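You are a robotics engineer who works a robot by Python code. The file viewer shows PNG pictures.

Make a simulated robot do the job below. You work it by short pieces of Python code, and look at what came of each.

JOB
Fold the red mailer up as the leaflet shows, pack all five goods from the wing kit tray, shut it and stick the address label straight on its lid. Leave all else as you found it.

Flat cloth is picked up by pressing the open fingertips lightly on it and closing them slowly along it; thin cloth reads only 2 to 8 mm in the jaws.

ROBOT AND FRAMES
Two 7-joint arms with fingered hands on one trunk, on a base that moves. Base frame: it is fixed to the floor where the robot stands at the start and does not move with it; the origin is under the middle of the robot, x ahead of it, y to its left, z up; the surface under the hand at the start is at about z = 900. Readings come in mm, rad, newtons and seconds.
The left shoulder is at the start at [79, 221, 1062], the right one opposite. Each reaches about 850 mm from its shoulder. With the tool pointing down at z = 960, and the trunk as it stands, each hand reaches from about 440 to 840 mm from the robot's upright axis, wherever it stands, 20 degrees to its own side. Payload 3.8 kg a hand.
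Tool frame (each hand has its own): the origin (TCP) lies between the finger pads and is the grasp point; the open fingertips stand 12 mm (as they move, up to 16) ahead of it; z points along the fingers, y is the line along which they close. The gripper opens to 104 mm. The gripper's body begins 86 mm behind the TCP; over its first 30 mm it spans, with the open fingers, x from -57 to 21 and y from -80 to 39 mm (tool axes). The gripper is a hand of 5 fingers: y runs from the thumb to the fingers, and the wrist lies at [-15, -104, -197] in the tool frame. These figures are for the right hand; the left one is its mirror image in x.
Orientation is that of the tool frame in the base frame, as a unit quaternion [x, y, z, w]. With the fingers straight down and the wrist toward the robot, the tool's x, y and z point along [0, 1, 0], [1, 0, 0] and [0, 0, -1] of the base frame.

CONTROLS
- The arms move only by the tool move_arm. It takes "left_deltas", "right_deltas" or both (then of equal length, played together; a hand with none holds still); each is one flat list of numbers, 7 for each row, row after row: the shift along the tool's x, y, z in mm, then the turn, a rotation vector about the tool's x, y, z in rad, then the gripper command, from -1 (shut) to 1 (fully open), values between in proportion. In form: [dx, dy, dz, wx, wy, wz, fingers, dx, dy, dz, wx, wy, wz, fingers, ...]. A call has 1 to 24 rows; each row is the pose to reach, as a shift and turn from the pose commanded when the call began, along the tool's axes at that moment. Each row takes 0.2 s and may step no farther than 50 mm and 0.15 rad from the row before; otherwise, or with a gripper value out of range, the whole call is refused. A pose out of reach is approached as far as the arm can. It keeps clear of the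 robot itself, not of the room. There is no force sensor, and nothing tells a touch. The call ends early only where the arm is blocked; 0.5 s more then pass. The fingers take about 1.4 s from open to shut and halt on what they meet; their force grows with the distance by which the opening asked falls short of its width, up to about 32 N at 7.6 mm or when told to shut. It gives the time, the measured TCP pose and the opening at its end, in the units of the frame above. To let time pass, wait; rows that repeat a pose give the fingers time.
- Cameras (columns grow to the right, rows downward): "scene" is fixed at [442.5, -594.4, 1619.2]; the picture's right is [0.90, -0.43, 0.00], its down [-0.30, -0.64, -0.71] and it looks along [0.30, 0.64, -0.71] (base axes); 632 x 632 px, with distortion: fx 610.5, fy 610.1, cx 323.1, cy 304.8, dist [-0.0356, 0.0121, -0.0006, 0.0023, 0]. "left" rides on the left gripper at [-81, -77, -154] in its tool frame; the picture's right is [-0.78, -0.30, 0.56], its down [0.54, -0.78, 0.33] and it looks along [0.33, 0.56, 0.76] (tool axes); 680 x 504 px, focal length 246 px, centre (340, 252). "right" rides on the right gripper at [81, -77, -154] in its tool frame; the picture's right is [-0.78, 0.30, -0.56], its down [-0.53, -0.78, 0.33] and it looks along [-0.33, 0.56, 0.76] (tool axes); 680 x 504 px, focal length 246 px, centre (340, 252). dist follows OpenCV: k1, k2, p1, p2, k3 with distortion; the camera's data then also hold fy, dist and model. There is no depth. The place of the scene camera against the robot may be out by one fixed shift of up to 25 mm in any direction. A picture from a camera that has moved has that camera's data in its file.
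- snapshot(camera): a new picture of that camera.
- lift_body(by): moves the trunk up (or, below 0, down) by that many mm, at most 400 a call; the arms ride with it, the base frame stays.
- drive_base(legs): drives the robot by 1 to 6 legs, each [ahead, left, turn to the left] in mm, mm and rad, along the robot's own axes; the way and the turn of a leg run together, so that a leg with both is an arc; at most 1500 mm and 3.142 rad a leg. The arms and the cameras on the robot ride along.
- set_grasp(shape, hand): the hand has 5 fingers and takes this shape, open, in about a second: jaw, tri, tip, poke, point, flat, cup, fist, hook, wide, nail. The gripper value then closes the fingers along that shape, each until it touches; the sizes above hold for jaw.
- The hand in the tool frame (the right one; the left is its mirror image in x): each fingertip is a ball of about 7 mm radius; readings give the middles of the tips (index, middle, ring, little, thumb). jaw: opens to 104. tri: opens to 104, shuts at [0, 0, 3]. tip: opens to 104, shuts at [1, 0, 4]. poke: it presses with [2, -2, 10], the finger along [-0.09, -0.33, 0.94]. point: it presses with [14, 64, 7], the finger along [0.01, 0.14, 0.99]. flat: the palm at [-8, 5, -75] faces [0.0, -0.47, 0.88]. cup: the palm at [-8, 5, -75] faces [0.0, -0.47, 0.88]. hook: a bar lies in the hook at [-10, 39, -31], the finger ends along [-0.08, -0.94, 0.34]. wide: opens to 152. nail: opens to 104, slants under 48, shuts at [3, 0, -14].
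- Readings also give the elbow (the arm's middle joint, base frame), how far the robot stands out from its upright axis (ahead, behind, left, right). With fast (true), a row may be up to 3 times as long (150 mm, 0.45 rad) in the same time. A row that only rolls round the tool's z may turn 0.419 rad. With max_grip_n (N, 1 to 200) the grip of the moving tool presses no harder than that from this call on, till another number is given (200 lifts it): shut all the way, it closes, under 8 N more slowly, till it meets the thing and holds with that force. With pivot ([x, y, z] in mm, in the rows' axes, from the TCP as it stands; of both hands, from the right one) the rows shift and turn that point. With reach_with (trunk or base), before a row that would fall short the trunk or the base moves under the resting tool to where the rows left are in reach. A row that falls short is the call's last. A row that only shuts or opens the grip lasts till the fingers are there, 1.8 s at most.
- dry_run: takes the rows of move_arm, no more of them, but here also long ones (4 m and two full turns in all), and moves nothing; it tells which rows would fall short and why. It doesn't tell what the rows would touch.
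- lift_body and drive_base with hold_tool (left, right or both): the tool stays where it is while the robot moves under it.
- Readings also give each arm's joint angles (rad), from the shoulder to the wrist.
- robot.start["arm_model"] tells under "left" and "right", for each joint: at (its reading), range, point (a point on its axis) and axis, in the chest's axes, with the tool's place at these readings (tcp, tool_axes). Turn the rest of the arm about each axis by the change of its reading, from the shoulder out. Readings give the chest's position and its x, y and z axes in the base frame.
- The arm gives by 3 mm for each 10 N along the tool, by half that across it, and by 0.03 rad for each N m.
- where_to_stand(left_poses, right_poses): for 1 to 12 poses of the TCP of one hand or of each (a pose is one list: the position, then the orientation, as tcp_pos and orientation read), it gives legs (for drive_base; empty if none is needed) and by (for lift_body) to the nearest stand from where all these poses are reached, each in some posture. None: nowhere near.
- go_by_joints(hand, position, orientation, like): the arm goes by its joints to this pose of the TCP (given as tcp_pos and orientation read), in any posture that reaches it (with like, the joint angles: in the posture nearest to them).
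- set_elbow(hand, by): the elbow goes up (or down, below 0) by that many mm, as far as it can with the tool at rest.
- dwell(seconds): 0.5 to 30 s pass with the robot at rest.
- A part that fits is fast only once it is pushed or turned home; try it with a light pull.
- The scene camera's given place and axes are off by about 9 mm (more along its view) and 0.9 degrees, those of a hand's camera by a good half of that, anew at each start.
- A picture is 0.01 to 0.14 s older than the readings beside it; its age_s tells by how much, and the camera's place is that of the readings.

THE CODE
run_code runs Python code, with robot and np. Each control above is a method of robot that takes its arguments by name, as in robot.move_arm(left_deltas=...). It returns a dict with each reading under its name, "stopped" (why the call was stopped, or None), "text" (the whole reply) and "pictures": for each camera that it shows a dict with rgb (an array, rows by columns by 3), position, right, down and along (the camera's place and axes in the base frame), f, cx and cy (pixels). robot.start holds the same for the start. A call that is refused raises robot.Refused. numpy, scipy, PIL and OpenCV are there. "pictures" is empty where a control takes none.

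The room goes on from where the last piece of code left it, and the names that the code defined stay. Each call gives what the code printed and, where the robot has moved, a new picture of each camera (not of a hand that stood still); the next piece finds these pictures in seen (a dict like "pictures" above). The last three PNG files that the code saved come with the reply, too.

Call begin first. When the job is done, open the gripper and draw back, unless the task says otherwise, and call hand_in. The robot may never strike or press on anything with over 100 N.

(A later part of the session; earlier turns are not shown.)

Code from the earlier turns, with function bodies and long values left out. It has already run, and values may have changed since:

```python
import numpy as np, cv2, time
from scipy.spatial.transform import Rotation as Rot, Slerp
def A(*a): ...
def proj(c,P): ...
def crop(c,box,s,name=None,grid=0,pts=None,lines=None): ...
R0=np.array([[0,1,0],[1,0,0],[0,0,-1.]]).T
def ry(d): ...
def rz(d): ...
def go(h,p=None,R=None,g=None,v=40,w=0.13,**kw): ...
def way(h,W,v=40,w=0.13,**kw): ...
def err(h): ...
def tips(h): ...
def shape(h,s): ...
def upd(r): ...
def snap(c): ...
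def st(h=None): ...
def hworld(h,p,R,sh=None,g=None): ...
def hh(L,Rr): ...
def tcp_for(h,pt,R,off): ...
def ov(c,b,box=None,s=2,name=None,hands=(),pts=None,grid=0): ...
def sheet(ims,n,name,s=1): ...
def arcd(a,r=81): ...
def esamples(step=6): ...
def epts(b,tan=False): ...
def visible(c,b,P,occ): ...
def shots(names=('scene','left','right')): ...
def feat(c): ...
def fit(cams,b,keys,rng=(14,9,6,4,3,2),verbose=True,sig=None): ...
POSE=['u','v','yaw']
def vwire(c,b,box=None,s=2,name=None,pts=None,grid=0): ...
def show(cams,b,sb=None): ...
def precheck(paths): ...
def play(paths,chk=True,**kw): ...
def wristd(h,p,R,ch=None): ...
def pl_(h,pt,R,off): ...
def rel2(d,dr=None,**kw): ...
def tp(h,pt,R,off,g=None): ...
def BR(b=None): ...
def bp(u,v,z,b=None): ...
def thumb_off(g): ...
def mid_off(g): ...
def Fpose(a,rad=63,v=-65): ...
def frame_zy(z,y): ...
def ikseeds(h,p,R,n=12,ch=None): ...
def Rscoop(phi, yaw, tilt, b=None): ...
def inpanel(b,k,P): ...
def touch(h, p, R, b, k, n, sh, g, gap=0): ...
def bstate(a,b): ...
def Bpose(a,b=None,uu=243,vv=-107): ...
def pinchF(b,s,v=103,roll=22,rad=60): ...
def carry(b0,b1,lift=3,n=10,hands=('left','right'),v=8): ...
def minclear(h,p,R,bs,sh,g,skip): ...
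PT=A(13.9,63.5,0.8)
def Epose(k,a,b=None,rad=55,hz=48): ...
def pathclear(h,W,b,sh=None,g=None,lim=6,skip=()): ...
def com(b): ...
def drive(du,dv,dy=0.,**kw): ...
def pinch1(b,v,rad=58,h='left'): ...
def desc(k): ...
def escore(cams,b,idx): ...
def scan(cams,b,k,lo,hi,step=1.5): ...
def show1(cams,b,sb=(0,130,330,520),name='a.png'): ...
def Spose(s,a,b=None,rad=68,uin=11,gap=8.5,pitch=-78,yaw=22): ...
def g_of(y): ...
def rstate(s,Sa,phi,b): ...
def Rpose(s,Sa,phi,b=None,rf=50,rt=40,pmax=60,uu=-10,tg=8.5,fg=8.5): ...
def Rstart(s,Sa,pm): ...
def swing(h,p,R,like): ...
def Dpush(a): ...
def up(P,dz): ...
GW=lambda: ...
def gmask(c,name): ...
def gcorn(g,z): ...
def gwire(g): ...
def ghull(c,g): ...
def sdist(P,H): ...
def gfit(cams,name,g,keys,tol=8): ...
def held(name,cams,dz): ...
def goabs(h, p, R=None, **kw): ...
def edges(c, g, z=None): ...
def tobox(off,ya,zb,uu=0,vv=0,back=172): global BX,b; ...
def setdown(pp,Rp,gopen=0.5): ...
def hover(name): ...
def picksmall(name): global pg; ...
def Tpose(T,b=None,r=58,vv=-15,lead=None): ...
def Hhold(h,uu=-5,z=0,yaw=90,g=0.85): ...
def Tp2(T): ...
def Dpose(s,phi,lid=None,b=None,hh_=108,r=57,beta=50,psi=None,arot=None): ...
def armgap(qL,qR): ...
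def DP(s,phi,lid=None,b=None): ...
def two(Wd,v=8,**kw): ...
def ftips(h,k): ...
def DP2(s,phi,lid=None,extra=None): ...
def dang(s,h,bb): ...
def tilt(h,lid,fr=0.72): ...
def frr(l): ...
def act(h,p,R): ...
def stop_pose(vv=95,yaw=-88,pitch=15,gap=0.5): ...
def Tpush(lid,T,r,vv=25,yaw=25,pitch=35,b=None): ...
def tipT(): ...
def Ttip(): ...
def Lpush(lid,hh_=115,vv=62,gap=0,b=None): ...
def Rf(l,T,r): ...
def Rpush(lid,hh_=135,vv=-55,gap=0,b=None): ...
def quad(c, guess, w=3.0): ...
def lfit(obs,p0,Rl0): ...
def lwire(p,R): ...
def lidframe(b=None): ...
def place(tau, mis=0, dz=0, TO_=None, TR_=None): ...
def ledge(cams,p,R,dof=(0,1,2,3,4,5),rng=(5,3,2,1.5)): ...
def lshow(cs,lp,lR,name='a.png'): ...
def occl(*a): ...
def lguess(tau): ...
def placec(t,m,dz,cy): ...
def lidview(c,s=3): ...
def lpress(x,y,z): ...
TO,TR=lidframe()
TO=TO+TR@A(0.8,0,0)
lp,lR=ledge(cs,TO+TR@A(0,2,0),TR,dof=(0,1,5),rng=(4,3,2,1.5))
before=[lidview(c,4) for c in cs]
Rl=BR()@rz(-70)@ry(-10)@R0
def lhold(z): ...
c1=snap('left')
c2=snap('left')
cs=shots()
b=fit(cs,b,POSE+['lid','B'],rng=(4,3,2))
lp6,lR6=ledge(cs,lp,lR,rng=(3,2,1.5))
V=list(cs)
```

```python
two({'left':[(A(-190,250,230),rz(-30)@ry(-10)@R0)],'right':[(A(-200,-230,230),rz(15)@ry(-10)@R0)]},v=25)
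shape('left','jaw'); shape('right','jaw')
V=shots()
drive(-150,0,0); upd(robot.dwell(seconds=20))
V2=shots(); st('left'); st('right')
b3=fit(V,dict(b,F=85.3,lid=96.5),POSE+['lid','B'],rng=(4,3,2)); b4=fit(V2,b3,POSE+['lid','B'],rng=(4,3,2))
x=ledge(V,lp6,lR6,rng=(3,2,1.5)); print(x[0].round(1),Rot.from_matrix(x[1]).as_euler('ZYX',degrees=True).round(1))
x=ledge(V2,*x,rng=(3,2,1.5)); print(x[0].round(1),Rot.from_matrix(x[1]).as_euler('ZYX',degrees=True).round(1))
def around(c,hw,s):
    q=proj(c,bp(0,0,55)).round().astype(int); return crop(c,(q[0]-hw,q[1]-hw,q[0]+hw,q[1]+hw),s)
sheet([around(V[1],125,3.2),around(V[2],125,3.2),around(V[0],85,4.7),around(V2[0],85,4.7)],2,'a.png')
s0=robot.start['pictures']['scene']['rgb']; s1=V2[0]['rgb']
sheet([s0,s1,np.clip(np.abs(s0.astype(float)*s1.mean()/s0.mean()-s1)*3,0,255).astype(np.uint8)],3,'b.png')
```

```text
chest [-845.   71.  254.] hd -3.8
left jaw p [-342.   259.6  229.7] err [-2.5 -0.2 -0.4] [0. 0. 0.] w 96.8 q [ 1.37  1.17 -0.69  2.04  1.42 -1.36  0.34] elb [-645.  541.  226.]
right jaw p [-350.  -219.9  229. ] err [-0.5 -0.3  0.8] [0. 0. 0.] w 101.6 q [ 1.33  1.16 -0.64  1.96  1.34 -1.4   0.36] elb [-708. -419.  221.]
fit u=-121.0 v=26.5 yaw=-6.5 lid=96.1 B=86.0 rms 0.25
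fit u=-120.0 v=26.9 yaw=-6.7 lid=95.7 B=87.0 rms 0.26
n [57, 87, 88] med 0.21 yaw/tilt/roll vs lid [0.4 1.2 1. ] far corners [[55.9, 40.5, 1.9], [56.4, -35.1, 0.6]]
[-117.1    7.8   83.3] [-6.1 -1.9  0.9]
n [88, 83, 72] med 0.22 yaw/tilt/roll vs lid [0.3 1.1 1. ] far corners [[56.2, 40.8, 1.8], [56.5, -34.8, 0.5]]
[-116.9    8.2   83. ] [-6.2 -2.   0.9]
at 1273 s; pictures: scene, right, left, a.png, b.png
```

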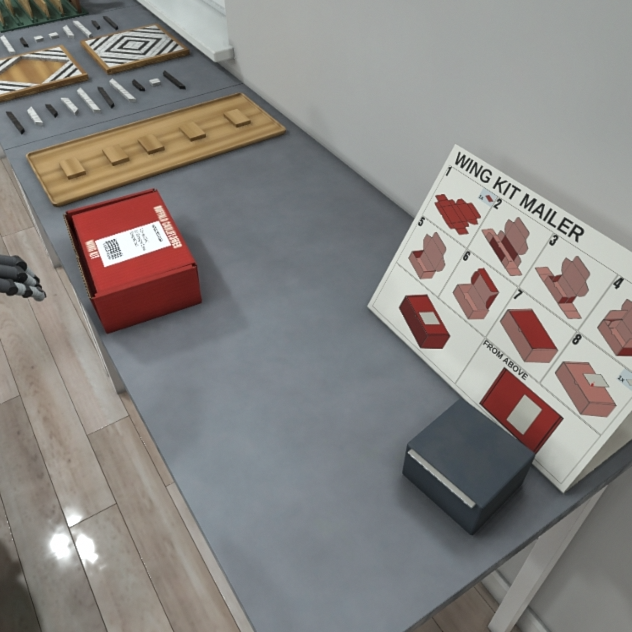

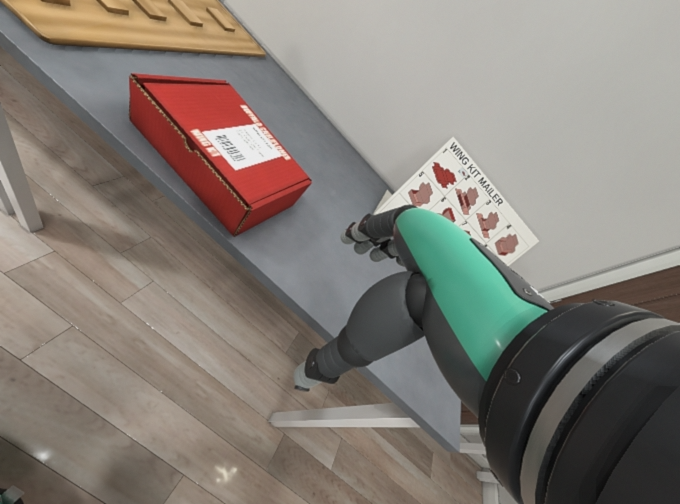

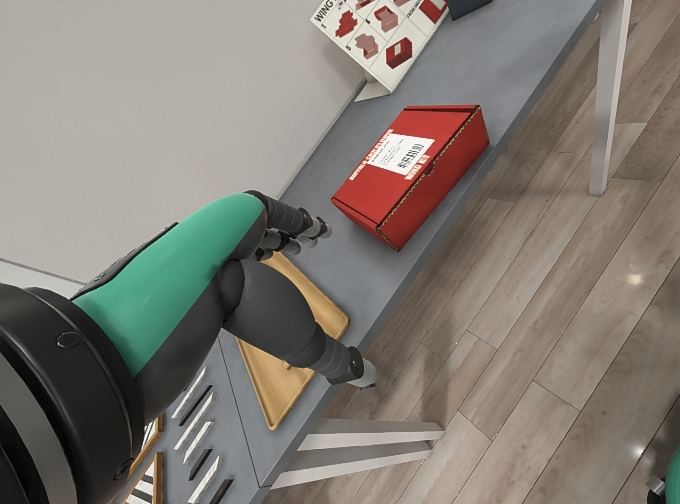

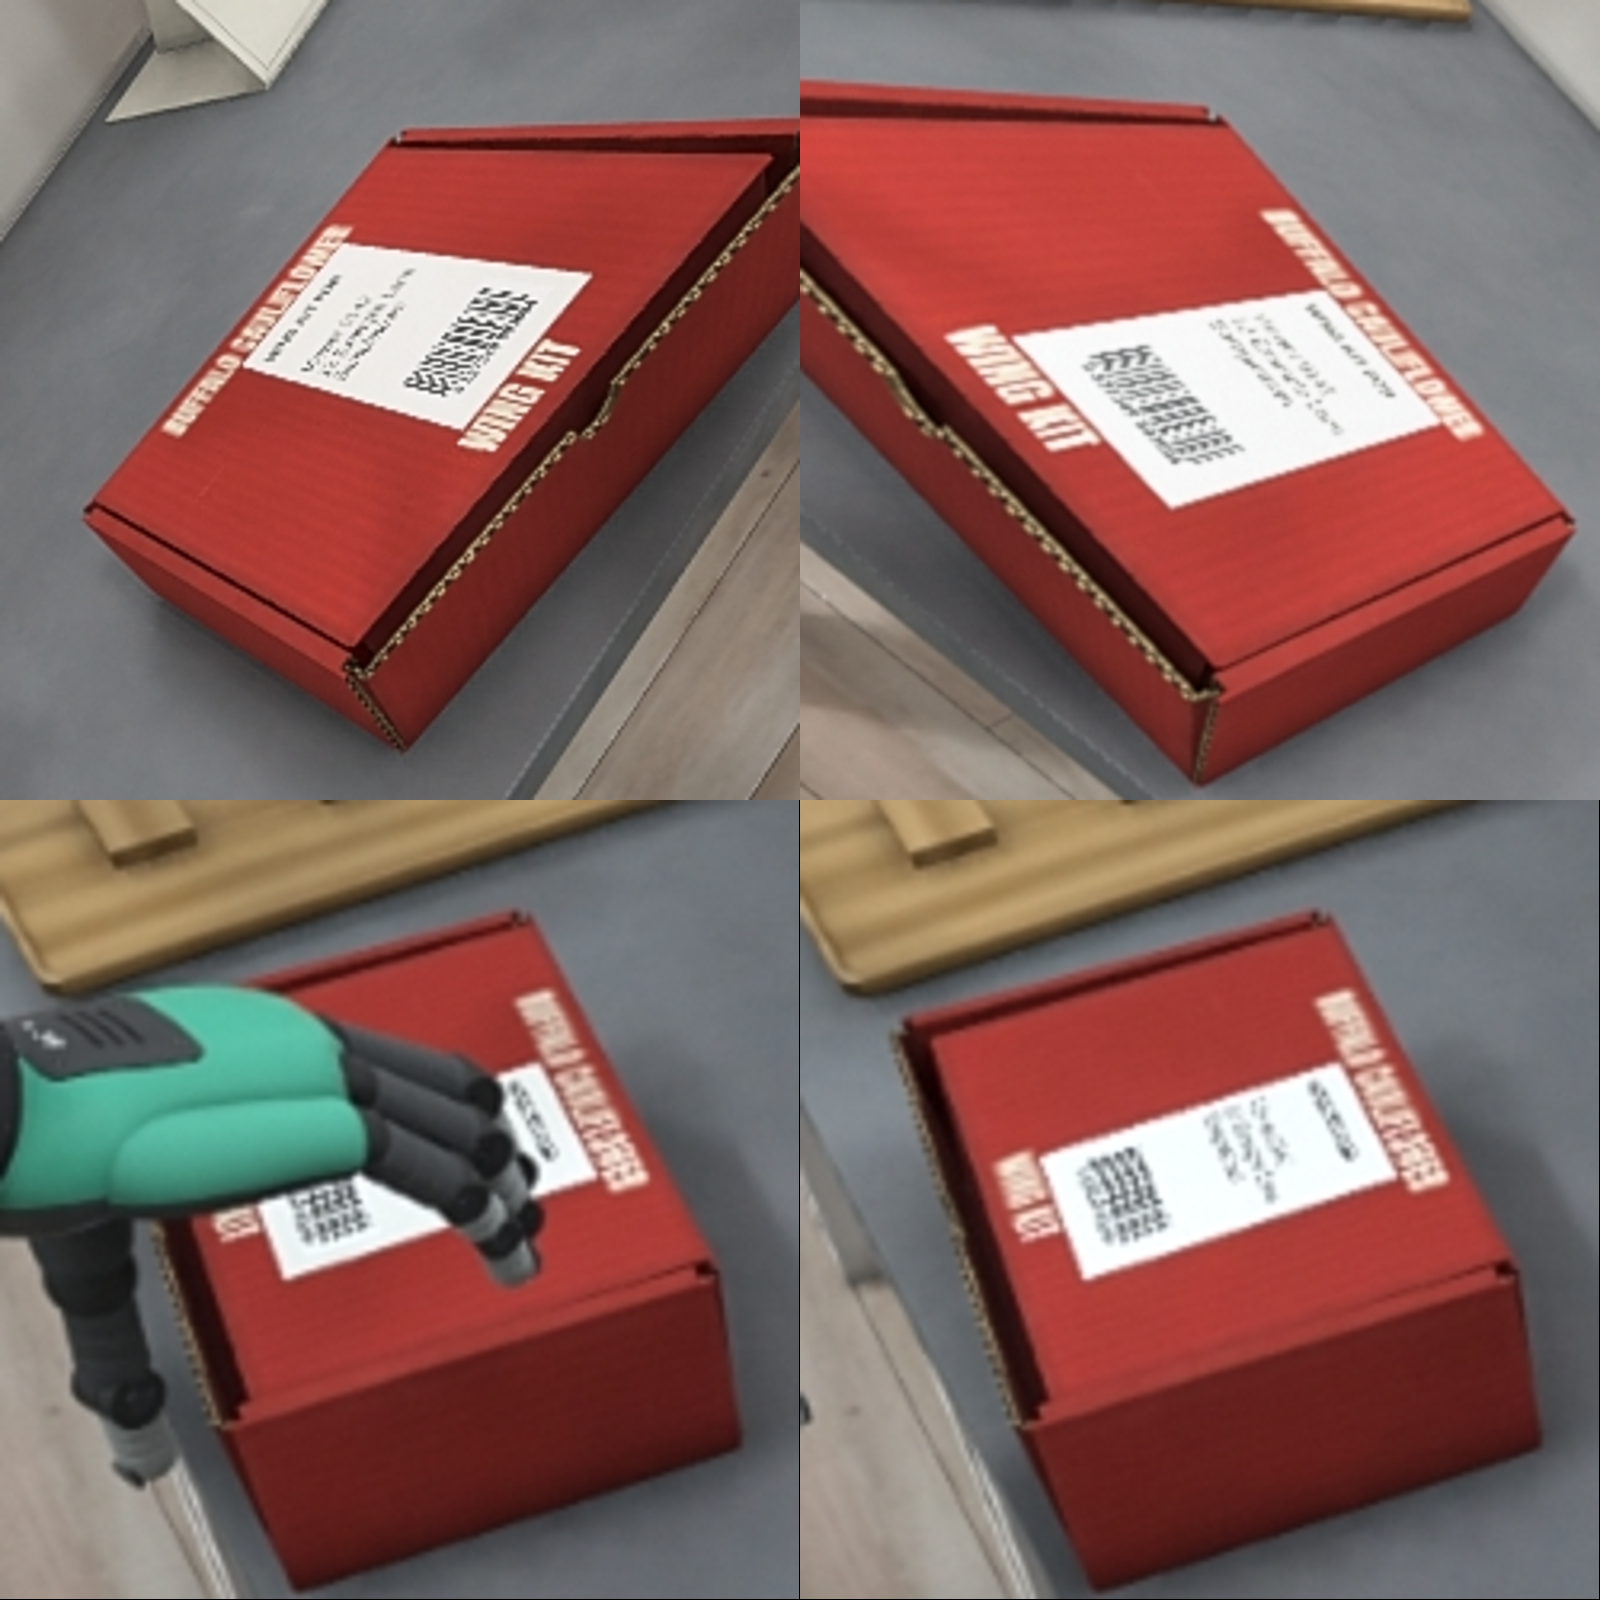

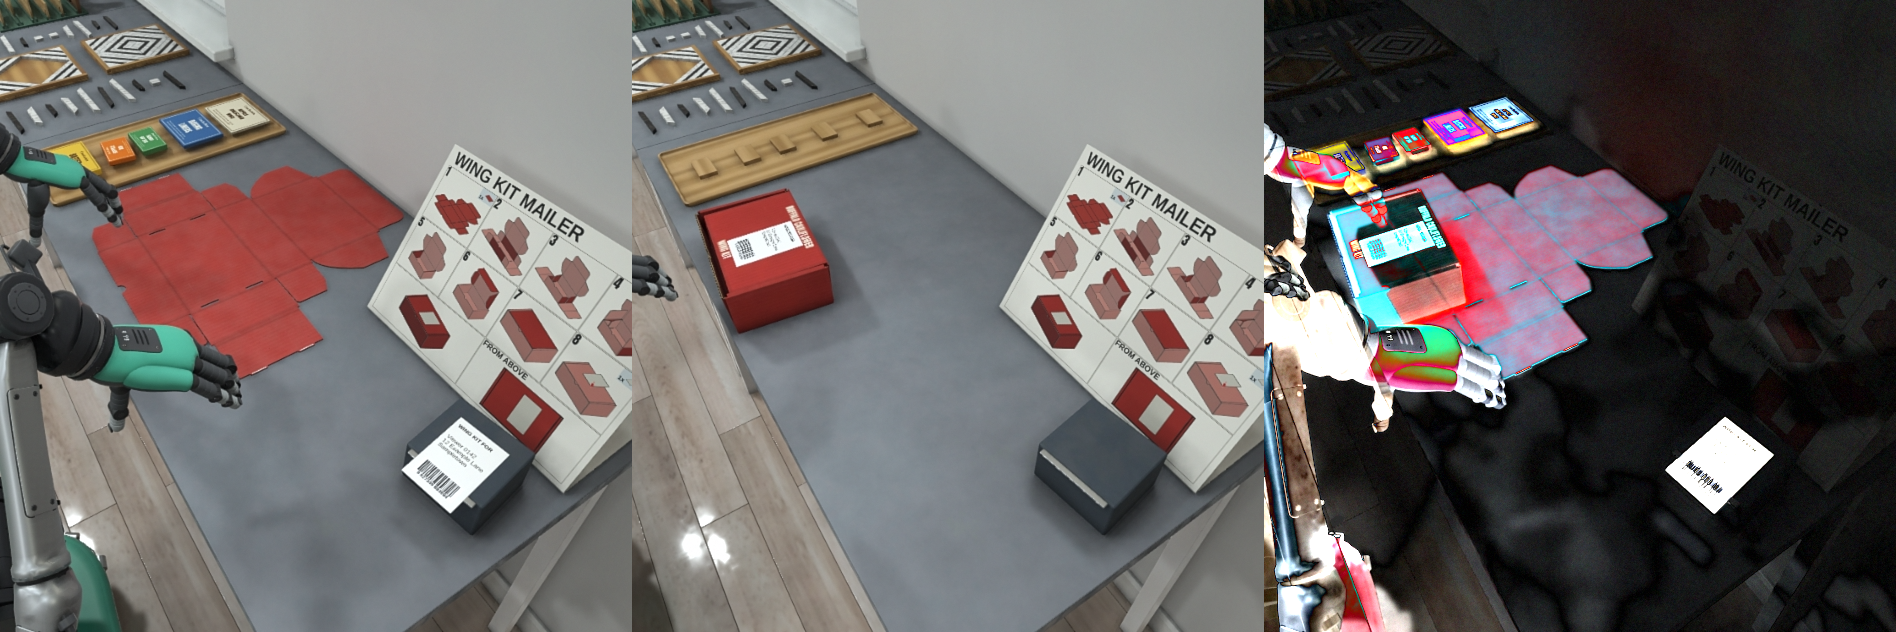

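Request:
hand_in()

```text
Handed in.
```

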